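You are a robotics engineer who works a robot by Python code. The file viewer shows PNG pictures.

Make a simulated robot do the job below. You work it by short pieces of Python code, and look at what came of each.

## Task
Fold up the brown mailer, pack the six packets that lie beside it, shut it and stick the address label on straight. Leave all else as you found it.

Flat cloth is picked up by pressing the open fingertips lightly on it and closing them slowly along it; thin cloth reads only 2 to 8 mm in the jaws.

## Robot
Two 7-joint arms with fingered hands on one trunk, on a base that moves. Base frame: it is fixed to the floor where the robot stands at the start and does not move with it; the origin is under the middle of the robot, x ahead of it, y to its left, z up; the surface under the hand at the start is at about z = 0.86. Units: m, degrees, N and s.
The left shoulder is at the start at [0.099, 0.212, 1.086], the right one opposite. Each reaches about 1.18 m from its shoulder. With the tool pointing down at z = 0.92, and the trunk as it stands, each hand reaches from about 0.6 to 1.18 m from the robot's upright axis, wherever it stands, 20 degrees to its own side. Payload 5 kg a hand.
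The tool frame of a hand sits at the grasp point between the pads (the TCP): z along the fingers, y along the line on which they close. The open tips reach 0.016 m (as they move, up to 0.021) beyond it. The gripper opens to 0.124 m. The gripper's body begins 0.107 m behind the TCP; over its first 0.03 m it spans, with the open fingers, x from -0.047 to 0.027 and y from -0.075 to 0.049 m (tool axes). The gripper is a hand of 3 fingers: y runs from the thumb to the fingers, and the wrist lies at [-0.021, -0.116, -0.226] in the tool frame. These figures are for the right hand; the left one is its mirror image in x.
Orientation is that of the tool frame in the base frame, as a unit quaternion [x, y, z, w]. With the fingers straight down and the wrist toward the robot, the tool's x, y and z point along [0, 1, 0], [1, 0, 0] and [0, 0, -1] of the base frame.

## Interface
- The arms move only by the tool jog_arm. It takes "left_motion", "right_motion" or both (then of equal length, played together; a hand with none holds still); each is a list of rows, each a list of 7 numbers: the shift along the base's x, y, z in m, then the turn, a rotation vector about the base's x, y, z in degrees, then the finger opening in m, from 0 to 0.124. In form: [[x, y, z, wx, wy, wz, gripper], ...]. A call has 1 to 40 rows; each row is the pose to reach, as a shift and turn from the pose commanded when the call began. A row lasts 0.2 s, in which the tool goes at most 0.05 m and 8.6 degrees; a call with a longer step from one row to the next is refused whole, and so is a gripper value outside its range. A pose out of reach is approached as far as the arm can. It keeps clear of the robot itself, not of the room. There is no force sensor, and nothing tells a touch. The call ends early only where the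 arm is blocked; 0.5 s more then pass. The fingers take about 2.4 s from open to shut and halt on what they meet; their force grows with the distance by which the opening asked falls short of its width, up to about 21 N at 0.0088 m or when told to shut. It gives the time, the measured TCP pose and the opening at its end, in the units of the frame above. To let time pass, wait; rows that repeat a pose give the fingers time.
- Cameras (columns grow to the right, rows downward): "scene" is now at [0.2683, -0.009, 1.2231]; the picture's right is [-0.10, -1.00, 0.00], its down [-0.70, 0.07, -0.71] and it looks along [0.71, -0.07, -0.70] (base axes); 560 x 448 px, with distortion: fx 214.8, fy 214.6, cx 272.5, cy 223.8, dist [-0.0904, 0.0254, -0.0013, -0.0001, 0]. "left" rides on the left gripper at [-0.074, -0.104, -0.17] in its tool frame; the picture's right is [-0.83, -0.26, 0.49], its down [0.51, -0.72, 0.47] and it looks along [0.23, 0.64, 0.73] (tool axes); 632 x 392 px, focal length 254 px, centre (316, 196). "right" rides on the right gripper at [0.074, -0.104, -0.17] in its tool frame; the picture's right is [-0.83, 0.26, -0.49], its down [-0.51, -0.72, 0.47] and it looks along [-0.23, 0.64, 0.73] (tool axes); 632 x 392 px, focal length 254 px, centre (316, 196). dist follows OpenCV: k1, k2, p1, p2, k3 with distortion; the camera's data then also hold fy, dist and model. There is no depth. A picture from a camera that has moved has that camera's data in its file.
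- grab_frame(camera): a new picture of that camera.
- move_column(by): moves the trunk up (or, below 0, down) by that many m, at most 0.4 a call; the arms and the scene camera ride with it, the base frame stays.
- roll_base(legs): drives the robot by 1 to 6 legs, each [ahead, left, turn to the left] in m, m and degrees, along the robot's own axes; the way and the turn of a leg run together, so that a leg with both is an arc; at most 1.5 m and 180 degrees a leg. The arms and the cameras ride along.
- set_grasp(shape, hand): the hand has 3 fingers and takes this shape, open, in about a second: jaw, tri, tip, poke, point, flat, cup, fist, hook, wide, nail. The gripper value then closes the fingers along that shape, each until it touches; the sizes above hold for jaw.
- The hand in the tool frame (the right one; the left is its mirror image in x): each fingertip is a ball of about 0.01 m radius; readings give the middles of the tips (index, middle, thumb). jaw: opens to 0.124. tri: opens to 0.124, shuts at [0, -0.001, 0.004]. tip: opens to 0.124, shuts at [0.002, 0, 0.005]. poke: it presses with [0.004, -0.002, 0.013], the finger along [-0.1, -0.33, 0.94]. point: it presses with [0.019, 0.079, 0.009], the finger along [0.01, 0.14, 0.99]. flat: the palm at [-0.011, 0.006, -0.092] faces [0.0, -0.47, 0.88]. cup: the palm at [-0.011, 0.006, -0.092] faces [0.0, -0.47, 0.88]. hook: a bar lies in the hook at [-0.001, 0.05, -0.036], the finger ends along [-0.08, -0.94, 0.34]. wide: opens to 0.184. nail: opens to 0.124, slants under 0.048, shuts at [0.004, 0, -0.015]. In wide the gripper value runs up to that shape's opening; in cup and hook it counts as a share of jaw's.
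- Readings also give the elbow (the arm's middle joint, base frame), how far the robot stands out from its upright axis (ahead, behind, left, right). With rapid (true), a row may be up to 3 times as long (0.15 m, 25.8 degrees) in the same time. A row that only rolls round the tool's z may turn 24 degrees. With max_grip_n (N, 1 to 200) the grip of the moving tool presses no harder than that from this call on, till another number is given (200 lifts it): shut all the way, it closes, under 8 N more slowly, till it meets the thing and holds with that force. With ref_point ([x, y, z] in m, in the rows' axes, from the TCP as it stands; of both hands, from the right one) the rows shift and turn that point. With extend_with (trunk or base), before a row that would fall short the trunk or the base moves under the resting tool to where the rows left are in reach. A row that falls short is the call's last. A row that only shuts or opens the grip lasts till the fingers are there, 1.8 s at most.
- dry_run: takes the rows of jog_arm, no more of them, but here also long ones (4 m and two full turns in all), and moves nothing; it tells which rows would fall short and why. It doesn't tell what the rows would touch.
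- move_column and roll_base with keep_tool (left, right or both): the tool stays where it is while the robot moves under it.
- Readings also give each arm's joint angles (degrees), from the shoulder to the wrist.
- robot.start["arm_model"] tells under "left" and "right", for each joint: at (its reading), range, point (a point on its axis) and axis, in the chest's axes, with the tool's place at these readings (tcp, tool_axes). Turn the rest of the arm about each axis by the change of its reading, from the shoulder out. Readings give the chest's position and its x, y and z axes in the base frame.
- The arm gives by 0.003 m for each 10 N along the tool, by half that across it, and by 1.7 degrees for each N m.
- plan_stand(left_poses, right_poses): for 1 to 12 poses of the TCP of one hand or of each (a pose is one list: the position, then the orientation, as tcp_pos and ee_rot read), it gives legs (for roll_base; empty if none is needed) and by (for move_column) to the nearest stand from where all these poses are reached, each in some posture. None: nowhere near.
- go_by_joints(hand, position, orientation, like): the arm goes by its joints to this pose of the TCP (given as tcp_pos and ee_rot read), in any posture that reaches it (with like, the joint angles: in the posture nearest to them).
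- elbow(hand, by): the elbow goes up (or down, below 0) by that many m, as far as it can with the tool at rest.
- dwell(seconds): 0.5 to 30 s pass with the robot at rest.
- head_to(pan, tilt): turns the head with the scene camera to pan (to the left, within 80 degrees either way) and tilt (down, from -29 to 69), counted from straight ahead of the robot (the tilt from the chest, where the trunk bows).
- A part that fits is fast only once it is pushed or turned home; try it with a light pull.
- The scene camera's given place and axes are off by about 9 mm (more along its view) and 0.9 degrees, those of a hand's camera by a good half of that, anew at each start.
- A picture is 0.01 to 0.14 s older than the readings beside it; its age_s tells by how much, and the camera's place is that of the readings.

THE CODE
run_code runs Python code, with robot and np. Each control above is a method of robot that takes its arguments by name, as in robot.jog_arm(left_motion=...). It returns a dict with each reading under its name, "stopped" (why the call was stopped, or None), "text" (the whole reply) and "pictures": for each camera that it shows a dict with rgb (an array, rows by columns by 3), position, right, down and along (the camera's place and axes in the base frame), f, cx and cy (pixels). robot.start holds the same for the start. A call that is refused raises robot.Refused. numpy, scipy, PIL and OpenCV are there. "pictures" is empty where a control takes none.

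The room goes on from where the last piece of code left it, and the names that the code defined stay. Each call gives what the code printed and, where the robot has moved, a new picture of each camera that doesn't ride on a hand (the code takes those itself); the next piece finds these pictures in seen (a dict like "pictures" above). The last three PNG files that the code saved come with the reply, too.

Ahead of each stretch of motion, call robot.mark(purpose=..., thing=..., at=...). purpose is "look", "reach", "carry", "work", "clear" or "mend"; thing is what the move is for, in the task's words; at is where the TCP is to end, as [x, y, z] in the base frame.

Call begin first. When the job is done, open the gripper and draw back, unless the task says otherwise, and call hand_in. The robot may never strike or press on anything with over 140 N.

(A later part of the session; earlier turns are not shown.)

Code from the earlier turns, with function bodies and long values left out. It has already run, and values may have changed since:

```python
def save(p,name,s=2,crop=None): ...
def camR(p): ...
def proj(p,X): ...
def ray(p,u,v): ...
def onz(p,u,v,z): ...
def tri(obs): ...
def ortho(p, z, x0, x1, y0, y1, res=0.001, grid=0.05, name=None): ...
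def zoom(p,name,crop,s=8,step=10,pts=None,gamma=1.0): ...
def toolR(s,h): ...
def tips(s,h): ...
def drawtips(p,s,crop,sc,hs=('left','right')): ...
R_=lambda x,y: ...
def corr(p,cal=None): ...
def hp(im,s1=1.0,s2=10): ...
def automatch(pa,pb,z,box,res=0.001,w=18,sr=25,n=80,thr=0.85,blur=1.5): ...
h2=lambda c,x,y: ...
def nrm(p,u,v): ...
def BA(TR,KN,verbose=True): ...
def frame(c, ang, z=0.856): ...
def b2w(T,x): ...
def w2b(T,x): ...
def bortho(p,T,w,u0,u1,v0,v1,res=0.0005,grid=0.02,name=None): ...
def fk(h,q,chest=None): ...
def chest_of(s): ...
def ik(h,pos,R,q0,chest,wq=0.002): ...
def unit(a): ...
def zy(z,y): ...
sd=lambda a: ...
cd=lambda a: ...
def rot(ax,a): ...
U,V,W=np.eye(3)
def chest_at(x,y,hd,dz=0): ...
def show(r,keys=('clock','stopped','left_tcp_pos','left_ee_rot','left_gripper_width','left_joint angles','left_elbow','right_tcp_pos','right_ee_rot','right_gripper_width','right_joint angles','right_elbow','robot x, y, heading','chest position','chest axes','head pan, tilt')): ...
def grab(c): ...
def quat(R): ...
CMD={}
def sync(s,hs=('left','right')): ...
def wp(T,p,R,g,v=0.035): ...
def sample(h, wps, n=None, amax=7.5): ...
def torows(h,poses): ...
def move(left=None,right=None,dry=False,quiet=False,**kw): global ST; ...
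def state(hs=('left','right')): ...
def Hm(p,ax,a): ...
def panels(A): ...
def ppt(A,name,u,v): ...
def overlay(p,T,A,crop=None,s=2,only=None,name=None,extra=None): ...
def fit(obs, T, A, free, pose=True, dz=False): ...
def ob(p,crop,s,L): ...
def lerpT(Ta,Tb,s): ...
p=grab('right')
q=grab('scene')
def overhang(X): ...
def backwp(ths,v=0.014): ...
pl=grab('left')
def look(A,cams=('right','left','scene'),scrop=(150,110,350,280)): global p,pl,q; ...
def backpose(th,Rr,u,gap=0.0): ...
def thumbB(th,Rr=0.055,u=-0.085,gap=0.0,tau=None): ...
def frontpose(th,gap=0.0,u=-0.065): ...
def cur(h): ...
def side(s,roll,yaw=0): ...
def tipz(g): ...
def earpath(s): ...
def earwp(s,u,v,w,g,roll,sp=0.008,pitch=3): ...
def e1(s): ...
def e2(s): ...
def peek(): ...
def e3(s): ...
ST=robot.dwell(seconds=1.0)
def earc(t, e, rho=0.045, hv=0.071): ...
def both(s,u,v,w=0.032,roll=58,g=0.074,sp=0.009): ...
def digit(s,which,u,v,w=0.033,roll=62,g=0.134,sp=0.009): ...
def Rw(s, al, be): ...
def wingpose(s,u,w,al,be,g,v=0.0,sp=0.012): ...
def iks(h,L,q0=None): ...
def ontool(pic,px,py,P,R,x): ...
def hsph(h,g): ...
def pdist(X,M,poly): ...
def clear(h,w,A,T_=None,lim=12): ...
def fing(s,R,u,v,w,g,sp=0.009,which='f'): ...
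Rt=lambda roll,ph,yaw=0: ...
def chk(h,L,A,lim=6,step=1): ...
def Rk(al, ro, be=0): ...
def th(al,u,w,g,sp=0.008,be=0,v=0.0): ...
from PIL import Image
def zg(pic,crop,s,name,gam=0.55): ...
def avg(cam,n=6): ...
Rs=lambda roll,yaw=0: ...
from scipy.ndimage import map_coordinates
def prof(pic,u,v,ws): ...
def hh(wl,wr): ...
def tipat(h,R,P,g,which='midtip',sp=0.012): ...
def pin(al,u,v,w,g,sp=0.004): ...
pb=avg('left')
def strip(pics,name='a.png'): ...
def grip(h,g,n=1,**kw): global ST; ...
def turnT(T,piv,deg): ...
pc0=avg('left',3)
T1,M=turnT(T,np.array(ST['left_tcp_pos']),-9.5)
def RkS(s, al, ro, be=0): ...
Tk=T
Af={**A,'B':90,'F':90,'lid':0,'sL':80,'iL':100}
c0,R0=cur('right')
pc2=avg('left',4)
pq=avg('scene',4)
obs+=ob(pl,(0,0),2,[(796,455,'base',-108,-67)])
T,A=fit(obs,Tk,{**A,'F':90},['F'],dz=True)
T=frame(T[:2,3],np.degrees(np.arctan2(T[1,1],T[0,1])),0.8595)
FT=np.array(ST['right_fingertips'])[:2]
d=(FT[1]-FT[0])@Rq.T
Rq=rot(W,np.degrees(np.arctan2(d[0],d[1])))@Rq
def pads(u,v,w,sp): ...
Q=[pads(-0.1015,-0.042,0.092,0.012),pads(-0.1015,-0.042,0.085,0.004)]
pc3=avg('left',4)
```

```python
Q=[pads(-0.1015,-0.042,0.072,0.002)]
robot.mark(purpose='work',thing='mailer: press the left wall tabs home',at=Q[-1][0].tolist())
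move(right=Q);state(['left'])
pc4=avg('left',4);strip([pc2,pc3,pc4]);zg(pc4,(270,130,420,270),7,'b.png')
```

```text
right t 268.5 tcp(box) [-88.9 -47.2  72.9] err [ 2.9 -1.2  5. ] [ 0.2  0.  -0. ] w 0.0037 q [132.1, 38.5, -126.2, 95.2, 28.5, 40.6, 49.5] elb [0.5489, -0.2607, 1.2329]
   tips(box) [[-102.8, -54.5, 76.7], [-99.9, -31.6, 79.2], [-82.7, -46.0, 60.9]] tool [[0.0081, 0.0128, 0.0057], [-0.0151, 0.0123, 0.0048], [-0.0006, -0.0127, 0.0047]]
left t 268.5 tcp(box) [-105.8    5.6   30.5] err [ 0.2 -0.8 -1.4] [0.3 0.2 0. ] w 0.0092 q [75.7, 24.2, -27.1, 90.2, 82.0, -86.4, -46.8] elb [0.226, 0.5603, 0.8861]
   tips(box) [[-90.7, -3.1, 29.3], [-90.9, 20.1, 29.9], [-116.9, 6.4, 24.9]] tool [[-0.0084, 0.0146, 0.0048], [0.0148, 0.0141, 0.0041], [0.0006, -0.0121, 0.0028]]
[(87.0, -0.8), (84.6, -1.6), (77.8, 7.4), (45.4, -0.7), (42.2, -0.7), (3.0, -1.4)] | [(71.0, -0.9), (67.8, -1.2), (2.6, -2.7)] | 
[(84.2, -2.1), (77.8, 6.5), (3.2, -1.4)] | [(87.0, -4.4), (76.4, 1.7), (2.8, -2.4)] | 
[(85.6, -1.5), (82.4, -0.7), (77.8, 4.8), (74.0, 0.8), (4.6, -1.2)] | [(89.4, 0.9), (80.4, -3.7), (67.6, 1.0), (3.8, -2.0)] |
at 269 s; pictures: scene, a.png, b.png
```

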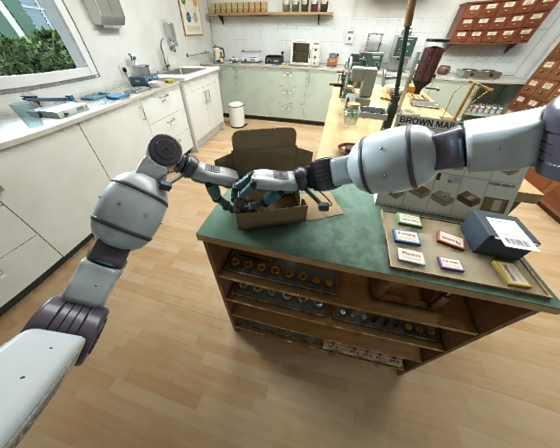

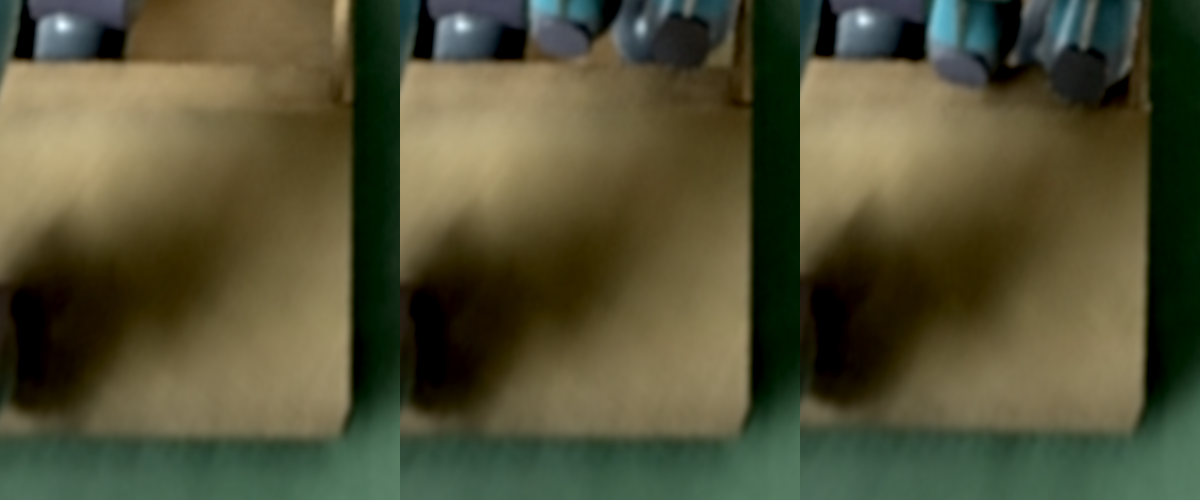

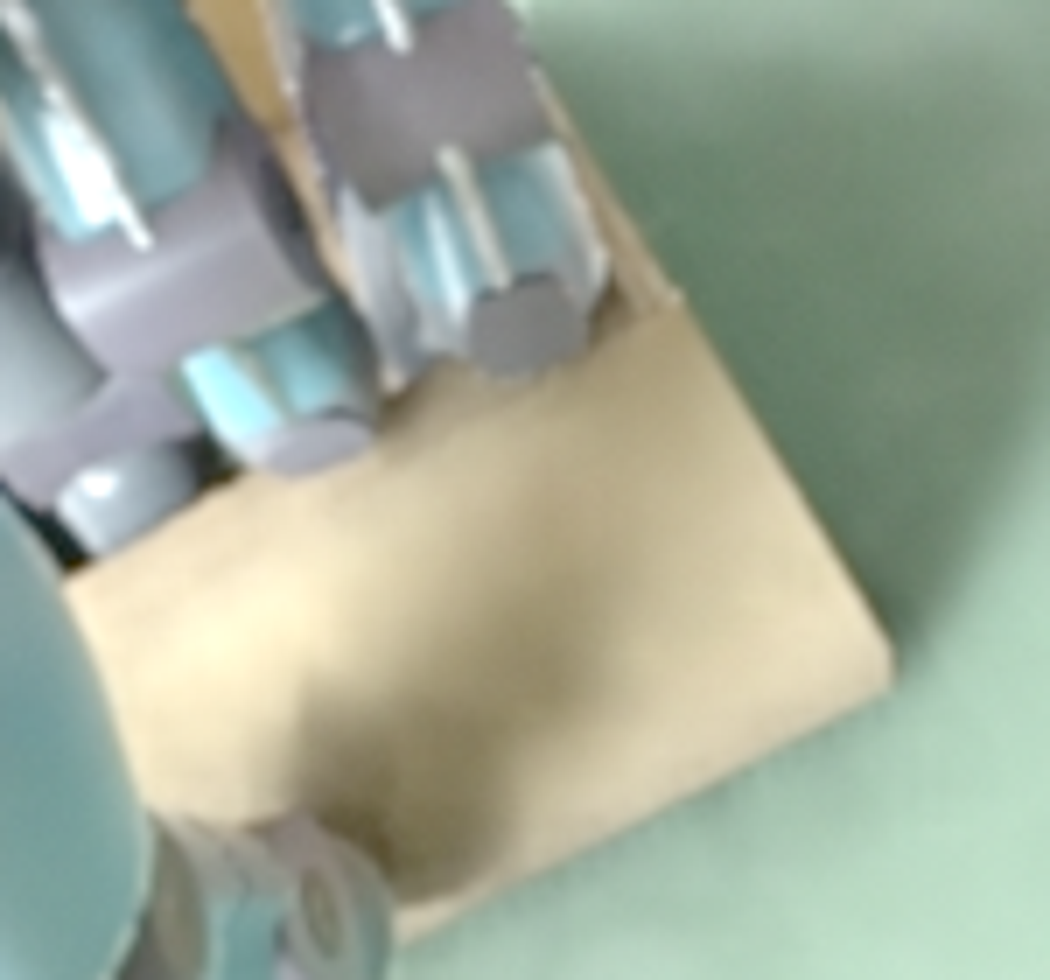

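```python
Q=[pads(-0.0995,-0.042,0.068,0.0015)]
move(right=Q);state(['left'])
pc5=avg('left',4);strip([pc3,pc4,pc5]);zg(pc5,(270,130,420,270),7,'b.png')
```

```text
right t 269.6 tcp(box) [-89.  -46.3  71.1] err [ 0.8 -0.3  7.2] [ 0.3  0.2 -0.2] w 0.0038 q [131.8, 38.5, -126.0, 95.0, 28.5, 40.9, 49.4] elb [0.5505, -0.2568, 1.2316]
   tips(box) [[-103.7, -54.2, 75.2], [-100.6, -30.1, 77.4], [-82.9, -45.0, 59.1]] tool [[0.0088, 0.0135, 0.006], [-0.0156, 0.0127, 0.0054], [-0.0006, -0.0127, 0.0047]]
left t 269.6 tcp(box) [-105.9    5.2   30.4] err [ 0.2 -1.1 -1.5] [0.3 0.2 0. ] w 0.009 q [75.7, 24.2, -27.1, 90.2, 82.0, -86.4, -46.8] elb [0.226, 0.5603, 0.8861]
   tips(box) [[-90.7, -3.4, 29.2], [-90.9, 19.8, 29.8], [-118.6, 6.8, 25.4]] tool [[-0.0084, 0.0146, 0.0048], [0.0148, 0.0141, 0.0041], [0.0013, -0.0136, 0.0018]]
[(84.2, -2.1), (77.8, 6.5), (3.2, -1.4)] | [(87.0, -4.4), (76.4, 1.7), (2.8, -2.4)] | 
[(85.6, -1.5), (82.4, -0.7), (77.8, 4.8), (74.0, 0.8), (4.6, -1.2)] | [(89.4, 0.9), (80.4, -3.7), (67.6, 1.0), (3.8, -2.0)] | 
[(85.8, -1.4), (81.6, -0.8), (77.0, 5.0), (73.6, 0.7), (68.2, 0.8), (45.4, -0.7), (4.4, -1.3)] | [(87.2, 1.1), (85.6, -1.3), (79.6, -4.0), (3.8, -1.9)] |
at 270 s; pictures: scene, a.png, b.png
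```

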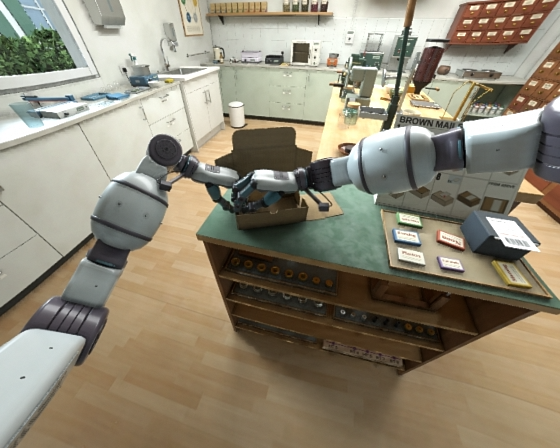

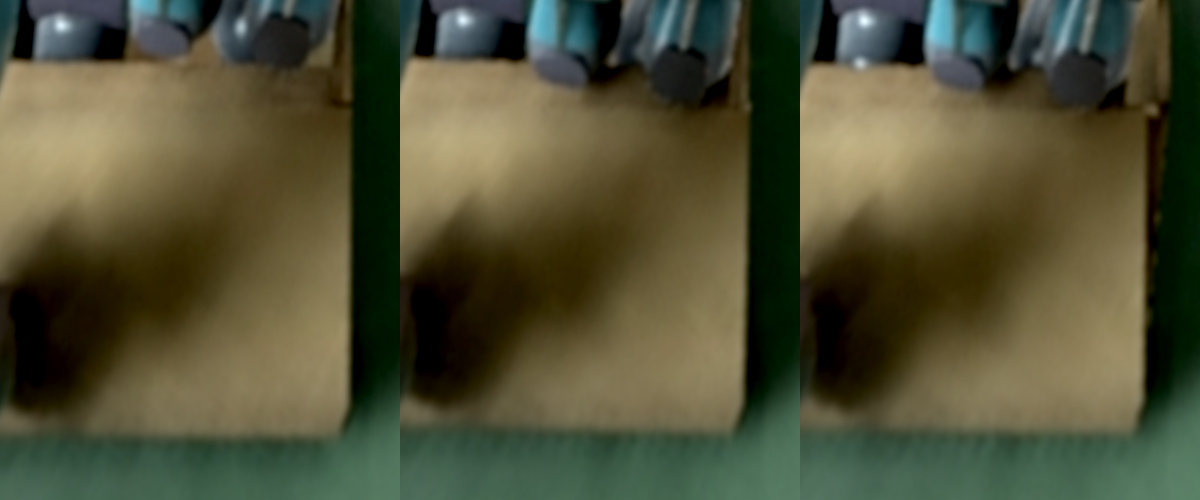

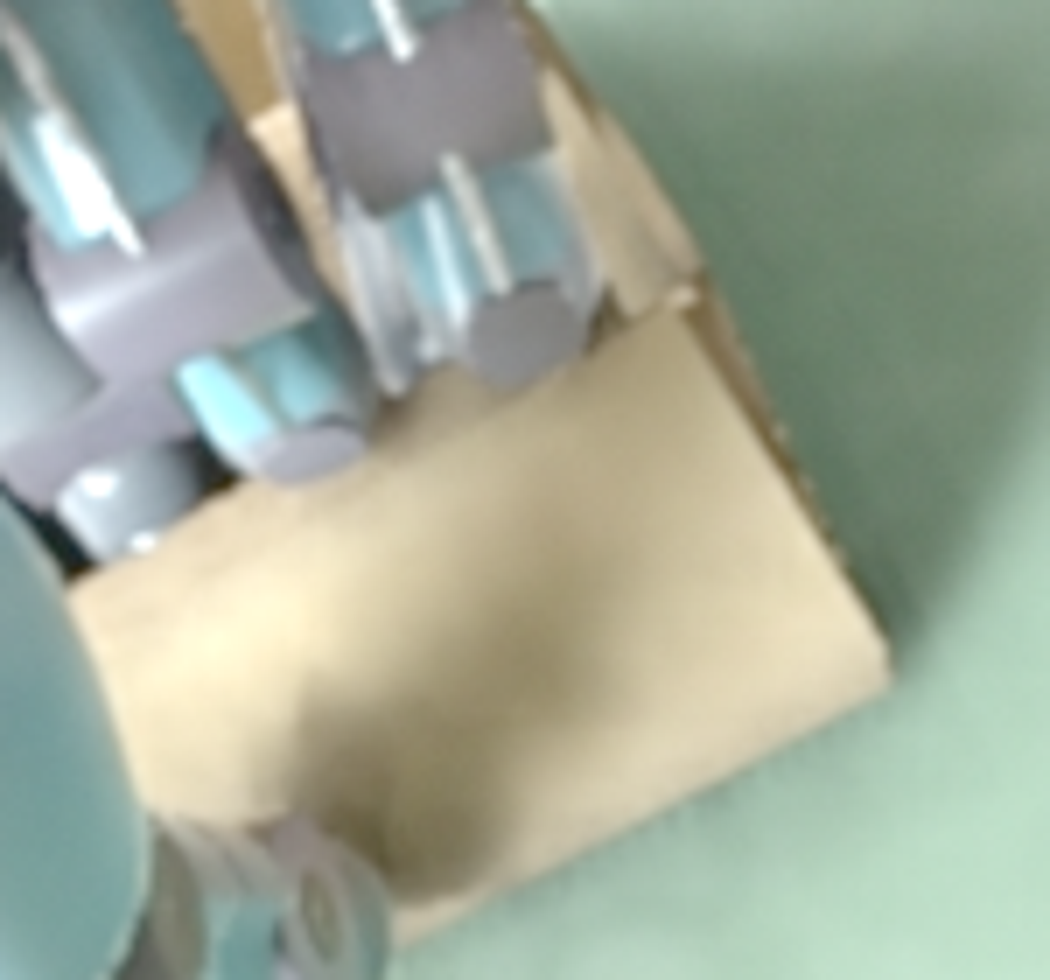

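```python
robot.mark(purpose='work',thing='mailer: check that the left tabs hold',at=pads(-0.1,-0.042,0.086,0.01)[0].tolist())
move(right=[pads(-0.100,-0.042,0.086,0.006)],quiet=True)
pc6=avg('left',4)
grip('left',0.022);peek()
pc7=avg('left',4);strip([pc5,pc6,pc7]);zg(pc7,(270,130,420,270),7,'b.png')
pa=avg('right');zg(pa,(220,230,400,392),6,'c.png',0.5)
```

```text
left t 273.5 tcp(box) [-106.     7.5   31.8] err [ 0.1  1.2 -0.1] [0.1 0.1 0.1] w 0.0218 q [75.8, 24.2, -27.1, 90.3, 82.1, -86.5, -46.6] elb [0.226, 0.5603, 0.8861]
   tips(box) [[-85.7, -1.9, 33.3], [-84.6, 22.7, 33.8], [-123.0, 7.7, 26.1]] tool [[-0.0091, 0.0202, 0.0034], [0.0156, 0.021, 0.0032], [-0.0001, -0.0179, 0.0015]]
left [[-85.0, -3.0, 32.0], [-84.0, 21.0, 32.0], [-124.0, 6.0, 23.0]]
right [[-102.0, -54.0, 85.0], [-99.0, -31.0, 87.0], [-82.0, -46.0, 70.0]]
[(85.8, -1.4), (81.6, -0.8), (77.0, 5.0), (73.6, 0.7), (68.2, 0.8), (45.4, -0.7), (4.4, -1.3)] | [(87.2, 1.1), (85.6, -1.3), (79.6, -4.0), (3.8, -1.9)] | 
[(85.6, -2.1), (78.0, 7.5), (48.0, -0.8), (46.2, -0.7), (43.2, -0.7), (4.4, -1.3)] | [(79.4, 3.5), (77.2, -2.2), (4.0, -2.7)] | 
[(89.6, -1.3), (74.0, 0.8), (71.2, 5.8), (60.8, -0.8), (-5.4, -0.9)] | [(88.0, -3.7), (77.0, 4.4), (70.6, -2.6), (-5.8, -2.1)] |
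at 274 s; pictures: scene, a.png, b.png, c.png
```

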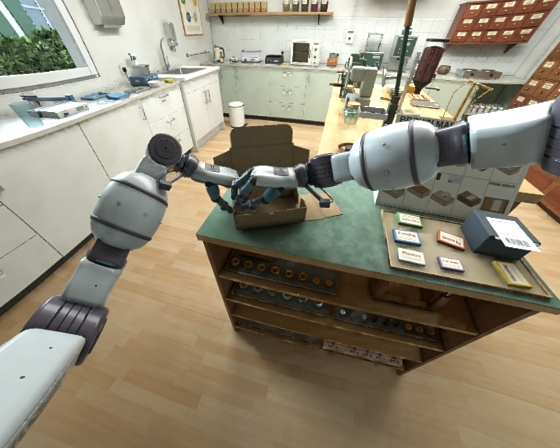

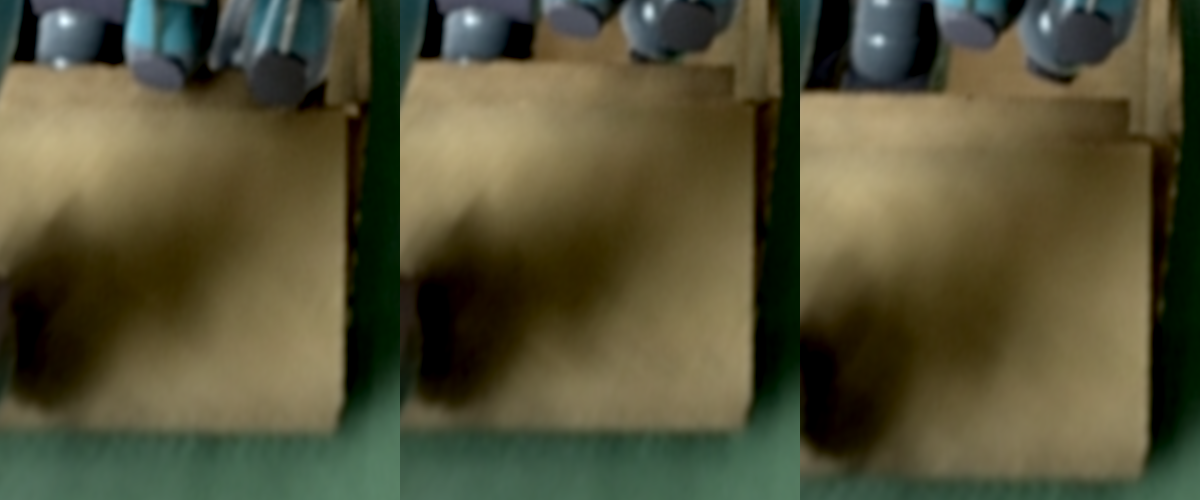

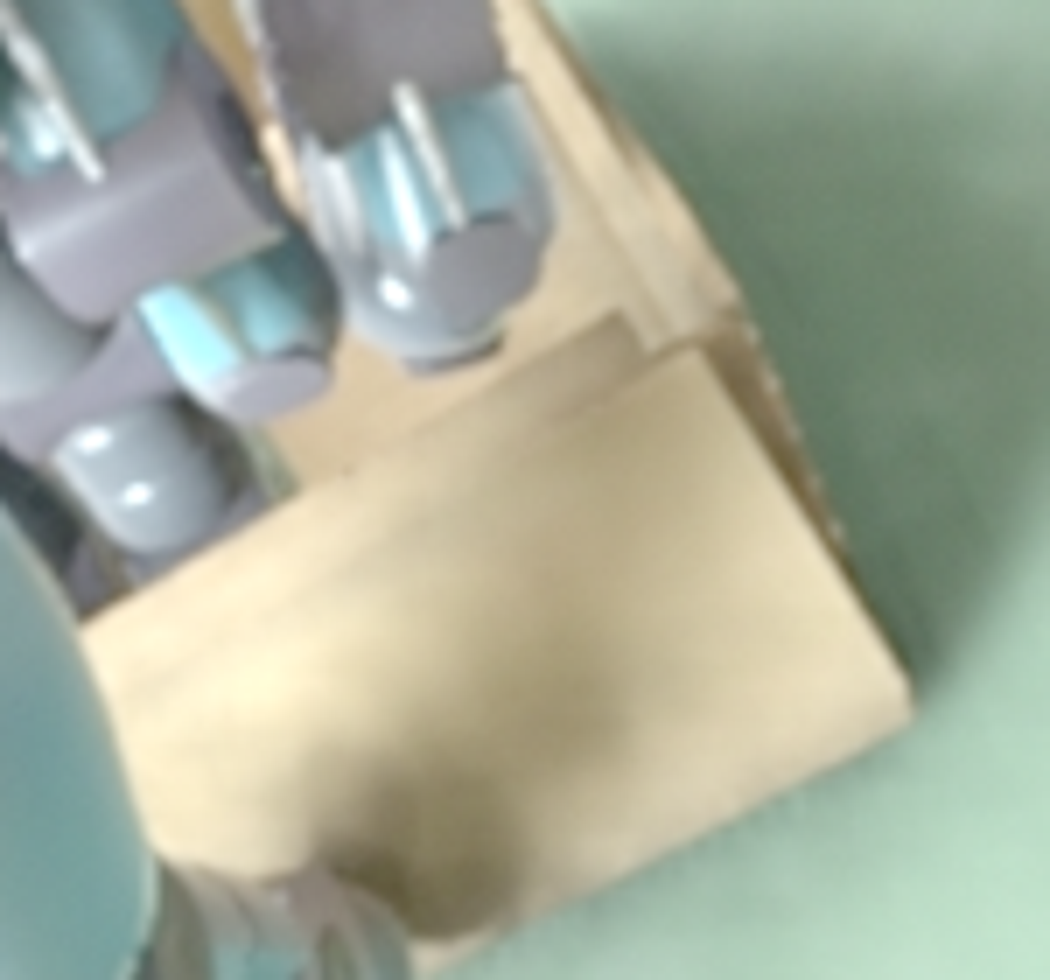

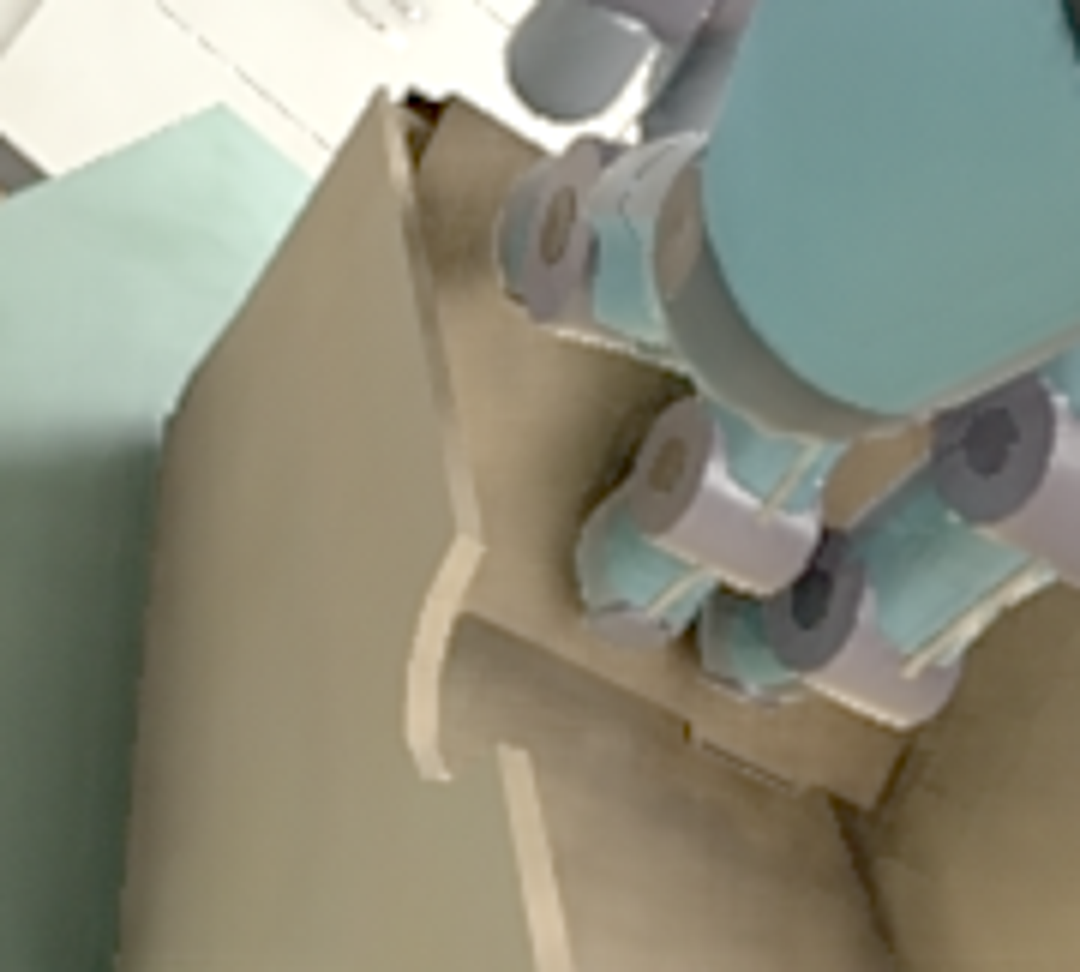

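```python
def rect(pic,u=-100.0,v=(0,70),w=(25,-15),s=0.1):
    ref=corr(pic);vv,ww=np.meshgrid(np.arange(v[0],v[1],s),np.arange(w[0],w[1],-s))
    X=np.stack([np.full_like(vv,u),vv,ww],-1).reshape(-1,3)/1000
    P=np.array(proj(ref,b2w(T,X)));im=np.stack([map_coordinates(pic['rgb'][...,c],[P[:,1],P[:,0]],order=3) for c in range(3)],-1).reshape(*vv.shape,3)
    return im
def showr(pics,name,**k):
    im=np.vstack([rect(x,**k) for x in pics]);lo,hi=np.percentile(im,[0.5,99.5]);Image.fromarray((((im-lo)/(hi-lo)).clip(0,1)**0.7*255).astype('uint8')).save(name)
r0=pa
robot.mark(purpose='work',thing='mailer: press the left wall tabs home',at=pads(-0.1,-0.042,0.07,0.01)[0].tolist())
grip('left',0.0,max_grip_n=12);robot.dwell(seconds=0.8);peek()
r1=avg('right',8);l1=avg('left',4)
print((w2b(T,corr(r1)['position'])*1000).round())
showr([r0,r1],'b.png',v=(-15,75),s=0.08);strip([pc3,pc5,l1]);zg(r1,(220,230,400,392),6,'c.png',0.5)
```

```text
left t 275.2 tcp(box) [-106.     7.5   31.6] err [ 0.1  1.2 -0.3] [0.1 0.1 0.1] w 0.0167 q [75.8, 24.2, -27.1, 90.3, 82.1, -86.5, -46.7] elb [0.226, 0.5603, 0.8861]
   tips(box) [[-89.2, -0.9, 31.3], [-88.5, 23.4, 32.2], [-115.1, 7.7, 27.6]] tool [[-0.0081, 0.0164, 0.0043], [0.0162, 0.0169, 0.0036], [0.0001, -0.0098, 0.0017]]
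left [[-90.0, -2.0, 31.0], [-89.0, 22.0, 31.0], [-116.0, 6.0, 28.0]]
right [[-102.0, -54.0, 85.0], [-99.0, -31.0, 87.0], [-82.0, -46.0, 70.0]]
[  95. -142.  132.]
[(84.2, -2.1), (77.8, 6.5), (3.2, -1.4)] | [(87.0, -4.4), (76.4, 1.7), (2.8, -2.4)] | 
[(85.8, -1.4), (81.6, -0.8), (77.0, 5.0), (73.6, 0.7), (68.2, 0.8), (45.4, -0.7), (4.4, -1.3)] | [(87.2, 1.1), (85.6, -1.3), (79.6, -4.0), (3.8, -1.9)] | 
[(86.8, -2.5), (81.4, 6.9), (51.0, -0.8), (49.2, -0.8), (42.6, -0.7), (7.4, -1.6)] | [(88.0, -3.6), (77.2, 1.3), (73.6, 1.3), (8.0, -2.9)] |
at 276 s; pictures: scene, b.png, a.png, c.png
```

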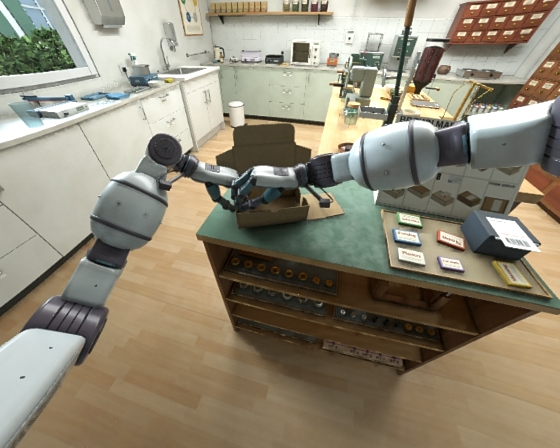

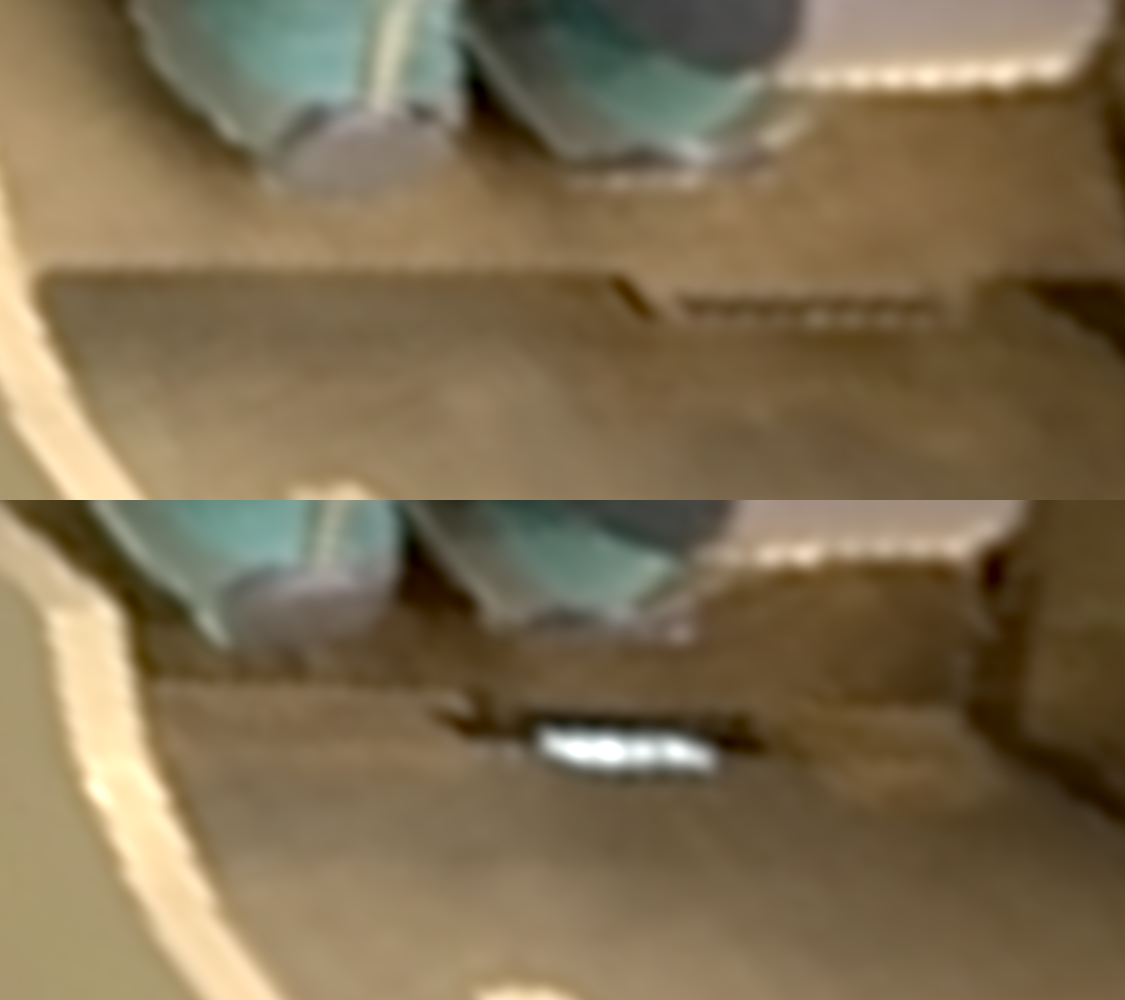

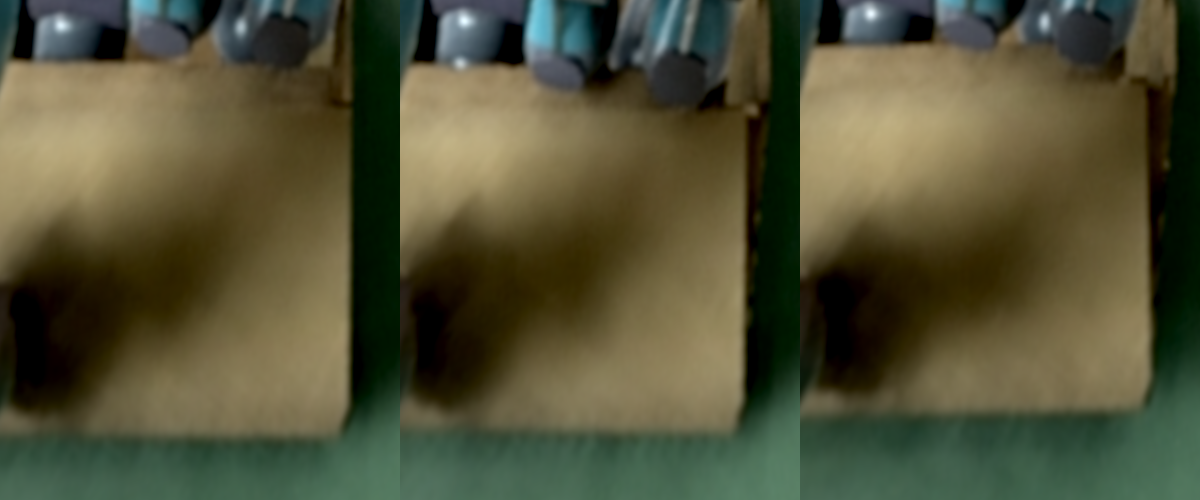

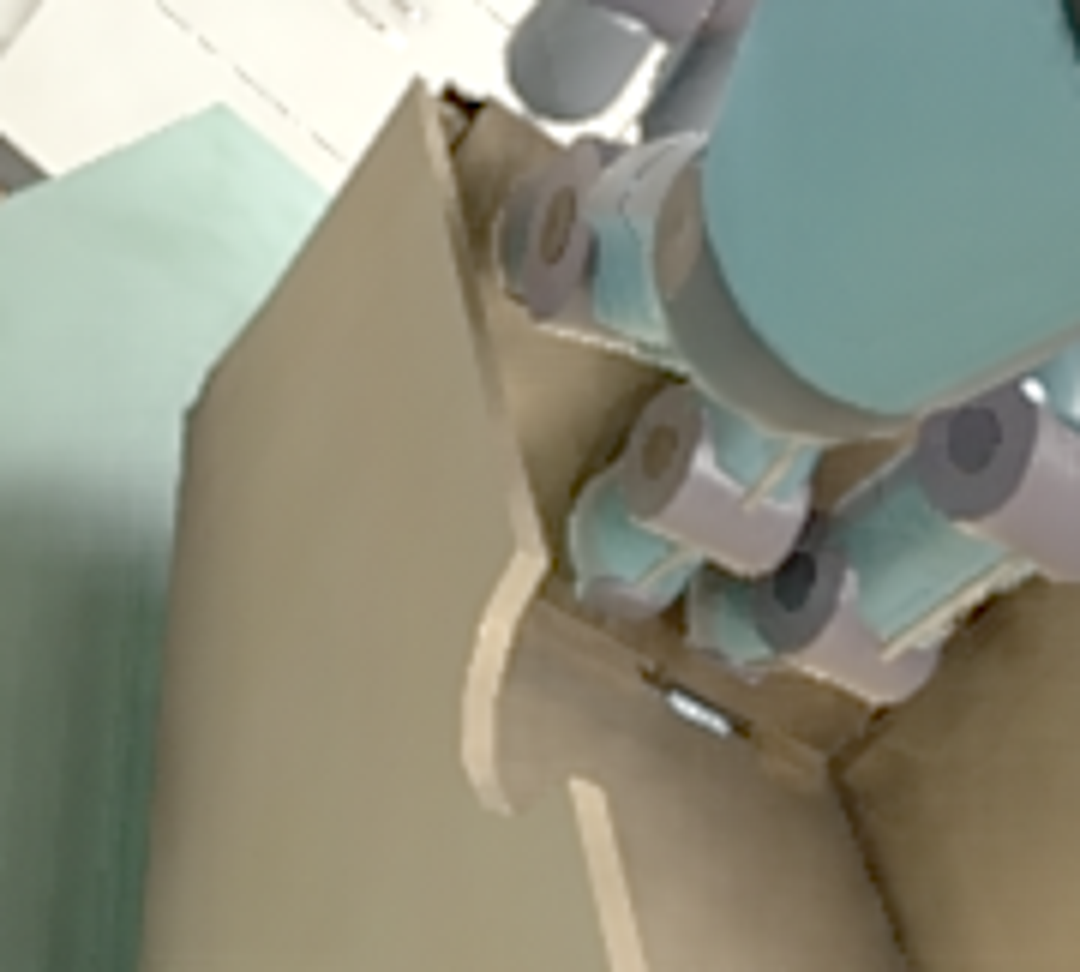

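```python
def zn(pic,crop,s,gain=1.0):
    a=pic['rgb'][crop[1]:crop[3],crop[0]:crop[2]].astype(float)*gain
    return np.array(Image.fromarray(a.clip(0,255).astype('uint8')).resize(((crop[2]-crop[0])*s,(crop[3]-crop[1])*s),Image.BICUBIC))
Image.fromarray(np.hstack([zn(r0,(315,330,365,370),12,1.6),zn(r1,(315,330,365,370),12,1.6)])).save('a.png')
print(r1['rgb'][345:354,331:343].round().astype(int).reshape(-1,3).max(0), r1['rgb'][370,240],r1['rgb'][280,230])
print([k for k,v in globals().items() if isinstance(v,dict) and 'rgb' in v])
```

```text
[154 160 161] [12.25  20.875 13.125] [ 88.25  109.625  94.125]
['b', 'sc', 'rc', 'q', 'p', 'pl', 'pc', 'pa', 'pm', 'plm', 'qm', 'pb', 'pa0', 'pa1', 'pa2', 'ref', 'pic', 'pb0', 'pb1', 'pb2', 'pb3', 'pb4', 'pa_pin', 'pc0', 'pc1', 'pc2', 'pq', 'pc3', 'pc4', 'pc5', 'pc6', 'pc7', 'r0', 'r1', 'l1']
at 276 s; pictures: a.png
```

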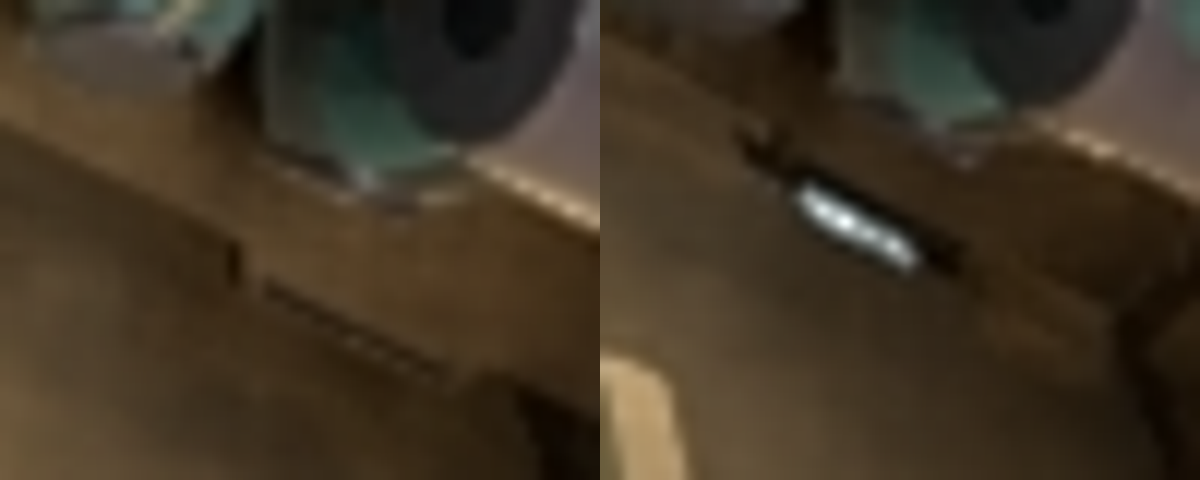

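```python
RS=[];LS=[]
for w_ in (0.076,0.072,0.068):
    move(right=[pads(-0.0995,-0.042,w_,0.002)]);RS.append(avg('right',8));LS.append(avg('left',4))
state(['left'])
showr([r1]+RS,'b.png',v=(-15,75),w=(17,-8),s=0.08);strip(LS)
```

```text
right t 277.5 tcp(box) [-88.2 -46.7  73.5] err [ 1.7 -0.8  1.6] [ 0.1 -0.1 -0. ] w 0.0046 q [132.2, 38.7, -126.0, 95.4, 27.9, 40.4, 50.2] elb [0.5481, -0.2599, 1.2329]
   tips(box) [[-102.2, -54.6, 77.6], [-98.0, -31.1, 79.0], [-82.0, -45.6, 61.5]] tool [[0.0086, 0.0131, 0.0055], [-0.0152, 0.0109, 0.0046], [-0.0006, -0.0127, 0.0047]]
right t 278.4 tcp(box) [-88.5 -46.8  72.9] err [ 1.3 -0.8  5. ] [ 0.2  0.1 -0. ] w 0.0034 q [131.9, 38.7, -125.8, 95.1, 27.8, 40.8, 50.0] elb [0.5499, -0.2609, 1.2311]
   tips(box) [[-103.3, -54.0, 76.5], [-99.4, -30.5, 80.3], [-82.4, -45.6, 60.9]] tool [[0.008, 0.0133, 0.0065], [-0.016, 0.013, 0.0041], [-0.0006, -0.0127, 0.0047]]
right t 279.4 tcp(box) [-88.4 -47.   71.2] err [ 1.4 -1.   7.3] [0.1 0.3 0. ] w 0.0045 q [131.6, 38.7, -125.7, 95.0, 27.9, 40.9, 50.0] elb [0.5495, -0.2643, 1.2309]
   tips(box) [[-101.7, -55.3, 76.0], [-99.3, -30.6, 78.6], [-82.3, -45.8, 59.2]] tool [[0.0089, 0.013, 0.0046], [-0.016, 0.013, 0.0041], [-0.0006, -0.0127, 0.0047]]
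left t 279.4 tcp(box) [-105.9    6.2   30.5] err [ 0.2 -0.1 -1.4] [0.3 0.2 0.1] w 0.0126 q [75.7, 24.2, -27.1, 90.3, 82.0, -86.4, -46.7] elb [0.226, 0.5603, 0.8861]
   tips(box) [[-90.1, -1.5, 30.6], [-89.9, 20.4, 30.0], [-116.2, 6.4, 25.9]] tool [[-0.0075, 0.0155, 0.0037], [0.0144, 0.0152, 0.0043], [0.0, -0.0111, 0.002]]
[(87.2, -2.0), (80.0, 7.1), (52.8, -0.7), (50.6, -0.8), (44.8, -0.7), (6.2, -1.5)] | [(82.2, -3.6), (70.8, 0.7), (4.2, -2.0)] | 
[(86.8, -1.9), (83.4, -0.8), (79.4, 5.8), (75.4, 0.8), (51.6, -0.8), (49.6, -0.8), (48.0, -0.8), (46.0, -0.7), (44.2, -0.7), (5.8, -1.5)] | [(85.4, -0.9), (81.4, -3.5), (70.6, 1.7), (4.2, -1.9)] | 
[(87.4, -1.9), (79.4, 6.0), (75.4, 0.8), (71.0, 1.0), (51.0, -0.8), (48.0, -0.7), (46.2, -0.7), (5.8, -1.6)] | [(88.2, -0.7), (81.2, -4.0), (69.6, 1.2), (4.2, -2.2)] |
at 279 s; pictures: scene, b.png, a.png
```

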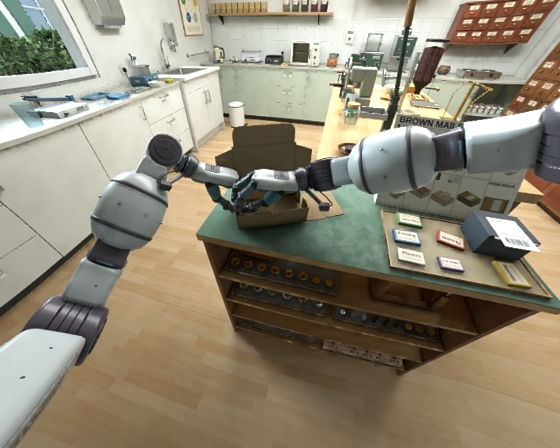

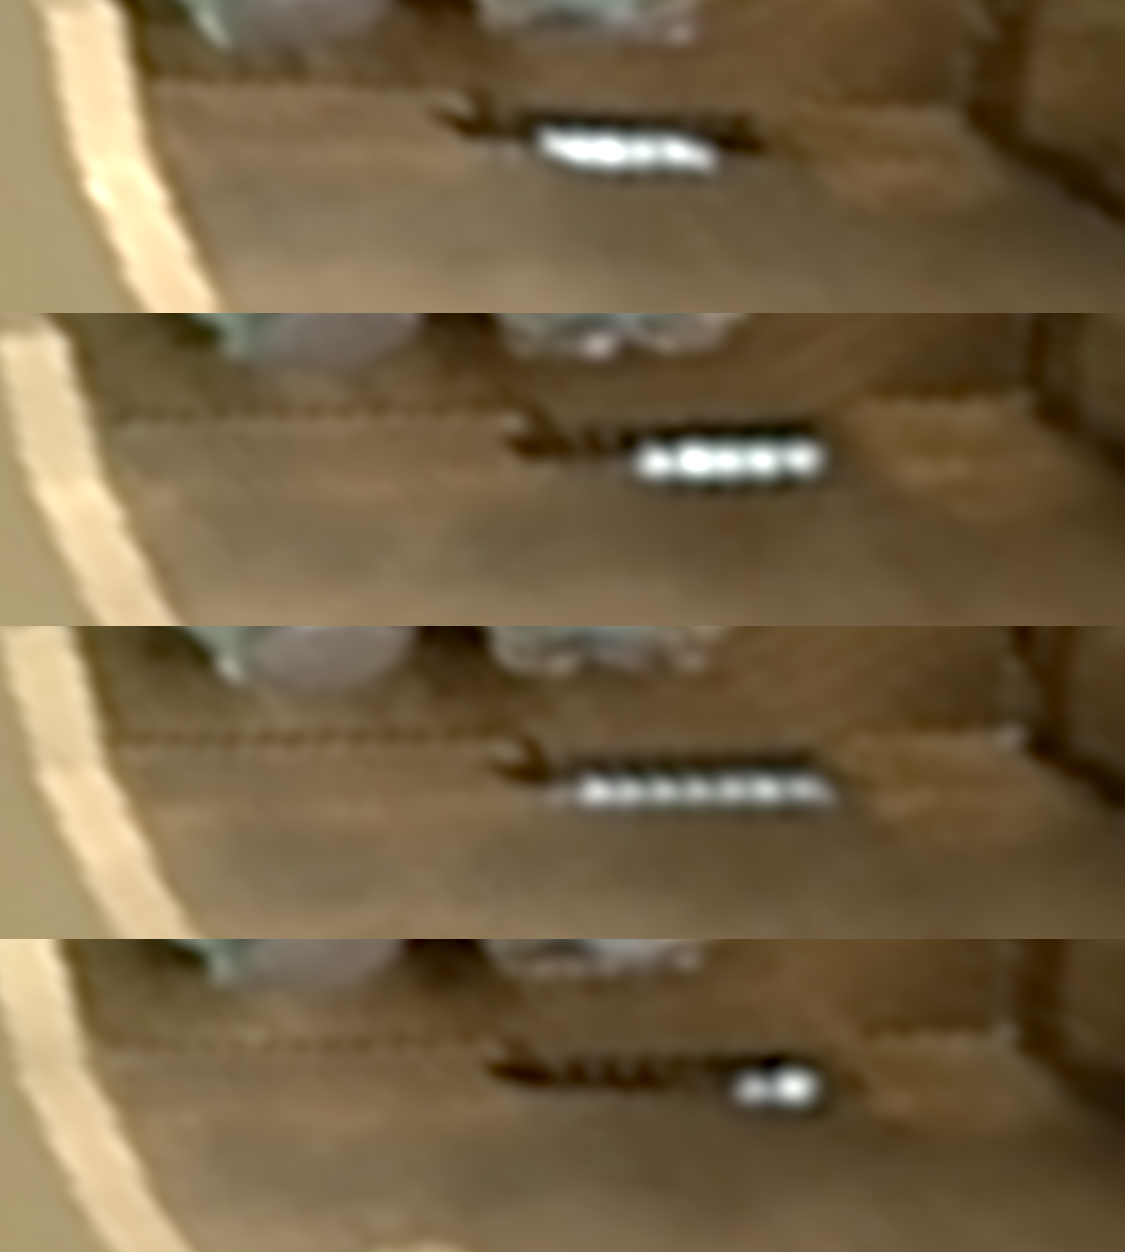

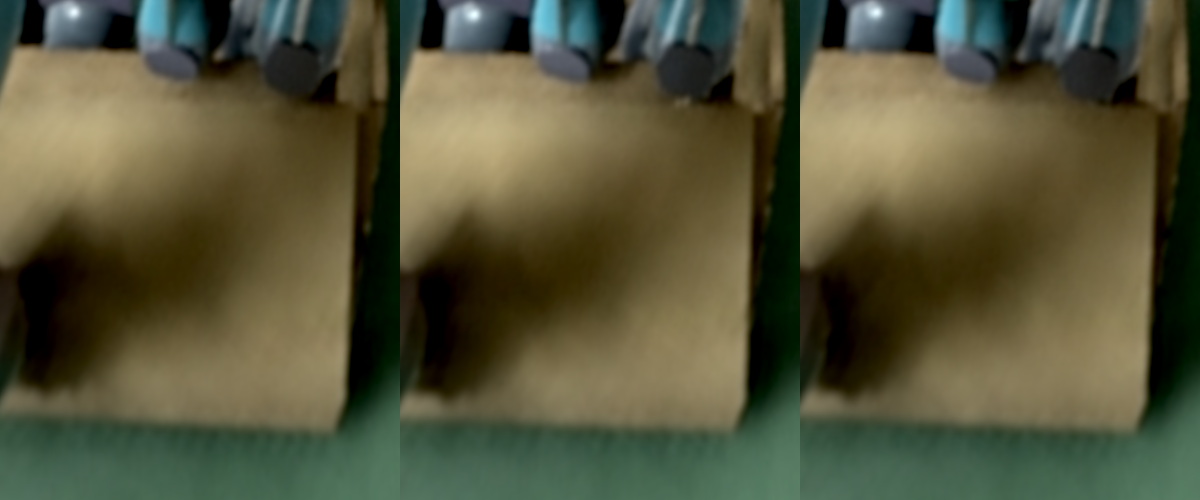

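```python
Tq=T.copy()
Q=[pads(-0.098,-0.042,0.092,0.008),fing(1,Rq,-0.05,-0.045,0.118,0.02,0.02),wp(T,[0.06,-0.068,0.115],rot(W,-6)@RkS(1,36,30),0.085,0.03),wp(T,[0.135,-0.070,0.095],rot(W,-4)@Rs(58),0.13,0.025),wp(T,[0.148,-0.058,0.045],Rs(63),0.165,0.018),wp(T,[0.142,-0.002,0.032],rot(W,-2)@Rs(67),0.18,0.014)]
Ac={**A,'B':83,'F':84,'lid':0}
chk('right',Q,Ac,lim=10)
move(right=Q,dry=True)
robot.mark(purpose='mend',thing='mailer: square the front and back walls',at=Q[-1][0].tolist())
move(right=Q);state(['left'])
look(Ac)
```

```text
0 [-89. -46.  72.] {'eFL': ('idxtip', 2), 'oL': ('idxtip', 0), 'sL': ('idxtip', -4), 'iL': ('idxtip', -4)}
1 [-89. -46.  79.] {'eFL': ('idxtip', 9), 'oL': ('idxtip', 7), 'sL': ('idxtip', 3), 'iL': ('idxtip', 3)}
27 rows: every row is in reach
right fingertips at the last pose, as now bent (base frame): [[0.767, 0.129, 0.899], [0.771, 0.12, 0.877], [0.745, 0.115, 0.89]]
right t 285.4 tcp(box) [144.4  -3.   30.7] err [ 2.4 -1.  -1.3] [-0.1 -0.   0.5] w 0.1021 q [125.6, 59.4, -123.8, 95.3, 32.4, 21.9, 123.4] elb [0.4688, -0.4108, 1.1782]
   tips(box) [[138.0, 55.8, 39.2], [147.3, 57.7, 16.5], [138.9, -63.2, 27.3]] tool [[0.0092, 0.0588, 0.0048], [-0.0154, 0.0602, 0.0052], [0.0002, -0.0604, 0.0042]]
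left t 285.4 tcp(box) [-106.3    5.5   31.7] err [-0.2 -0.8 -0.2] [0.3 0.2 0. ] w 0.0121 q [76.2, 24.5, -27.5, 90.5, 82.4, -86.3, -46.4] elb [0.2286, 0.5661, 0.8862]
   tips(box) [[-90.5, -2.2, 31.8], [-90.9, 19.9, 32.0], [-116.6, 5.7, 27.1]] tool [[-0.0075, 0.0155, 0.0037], [0.0146, 0.0147, 0.0034], [0.0, -0.0111, 0.002]]
at 287 s; pictures: scene, a.png, b.png, c.png
```

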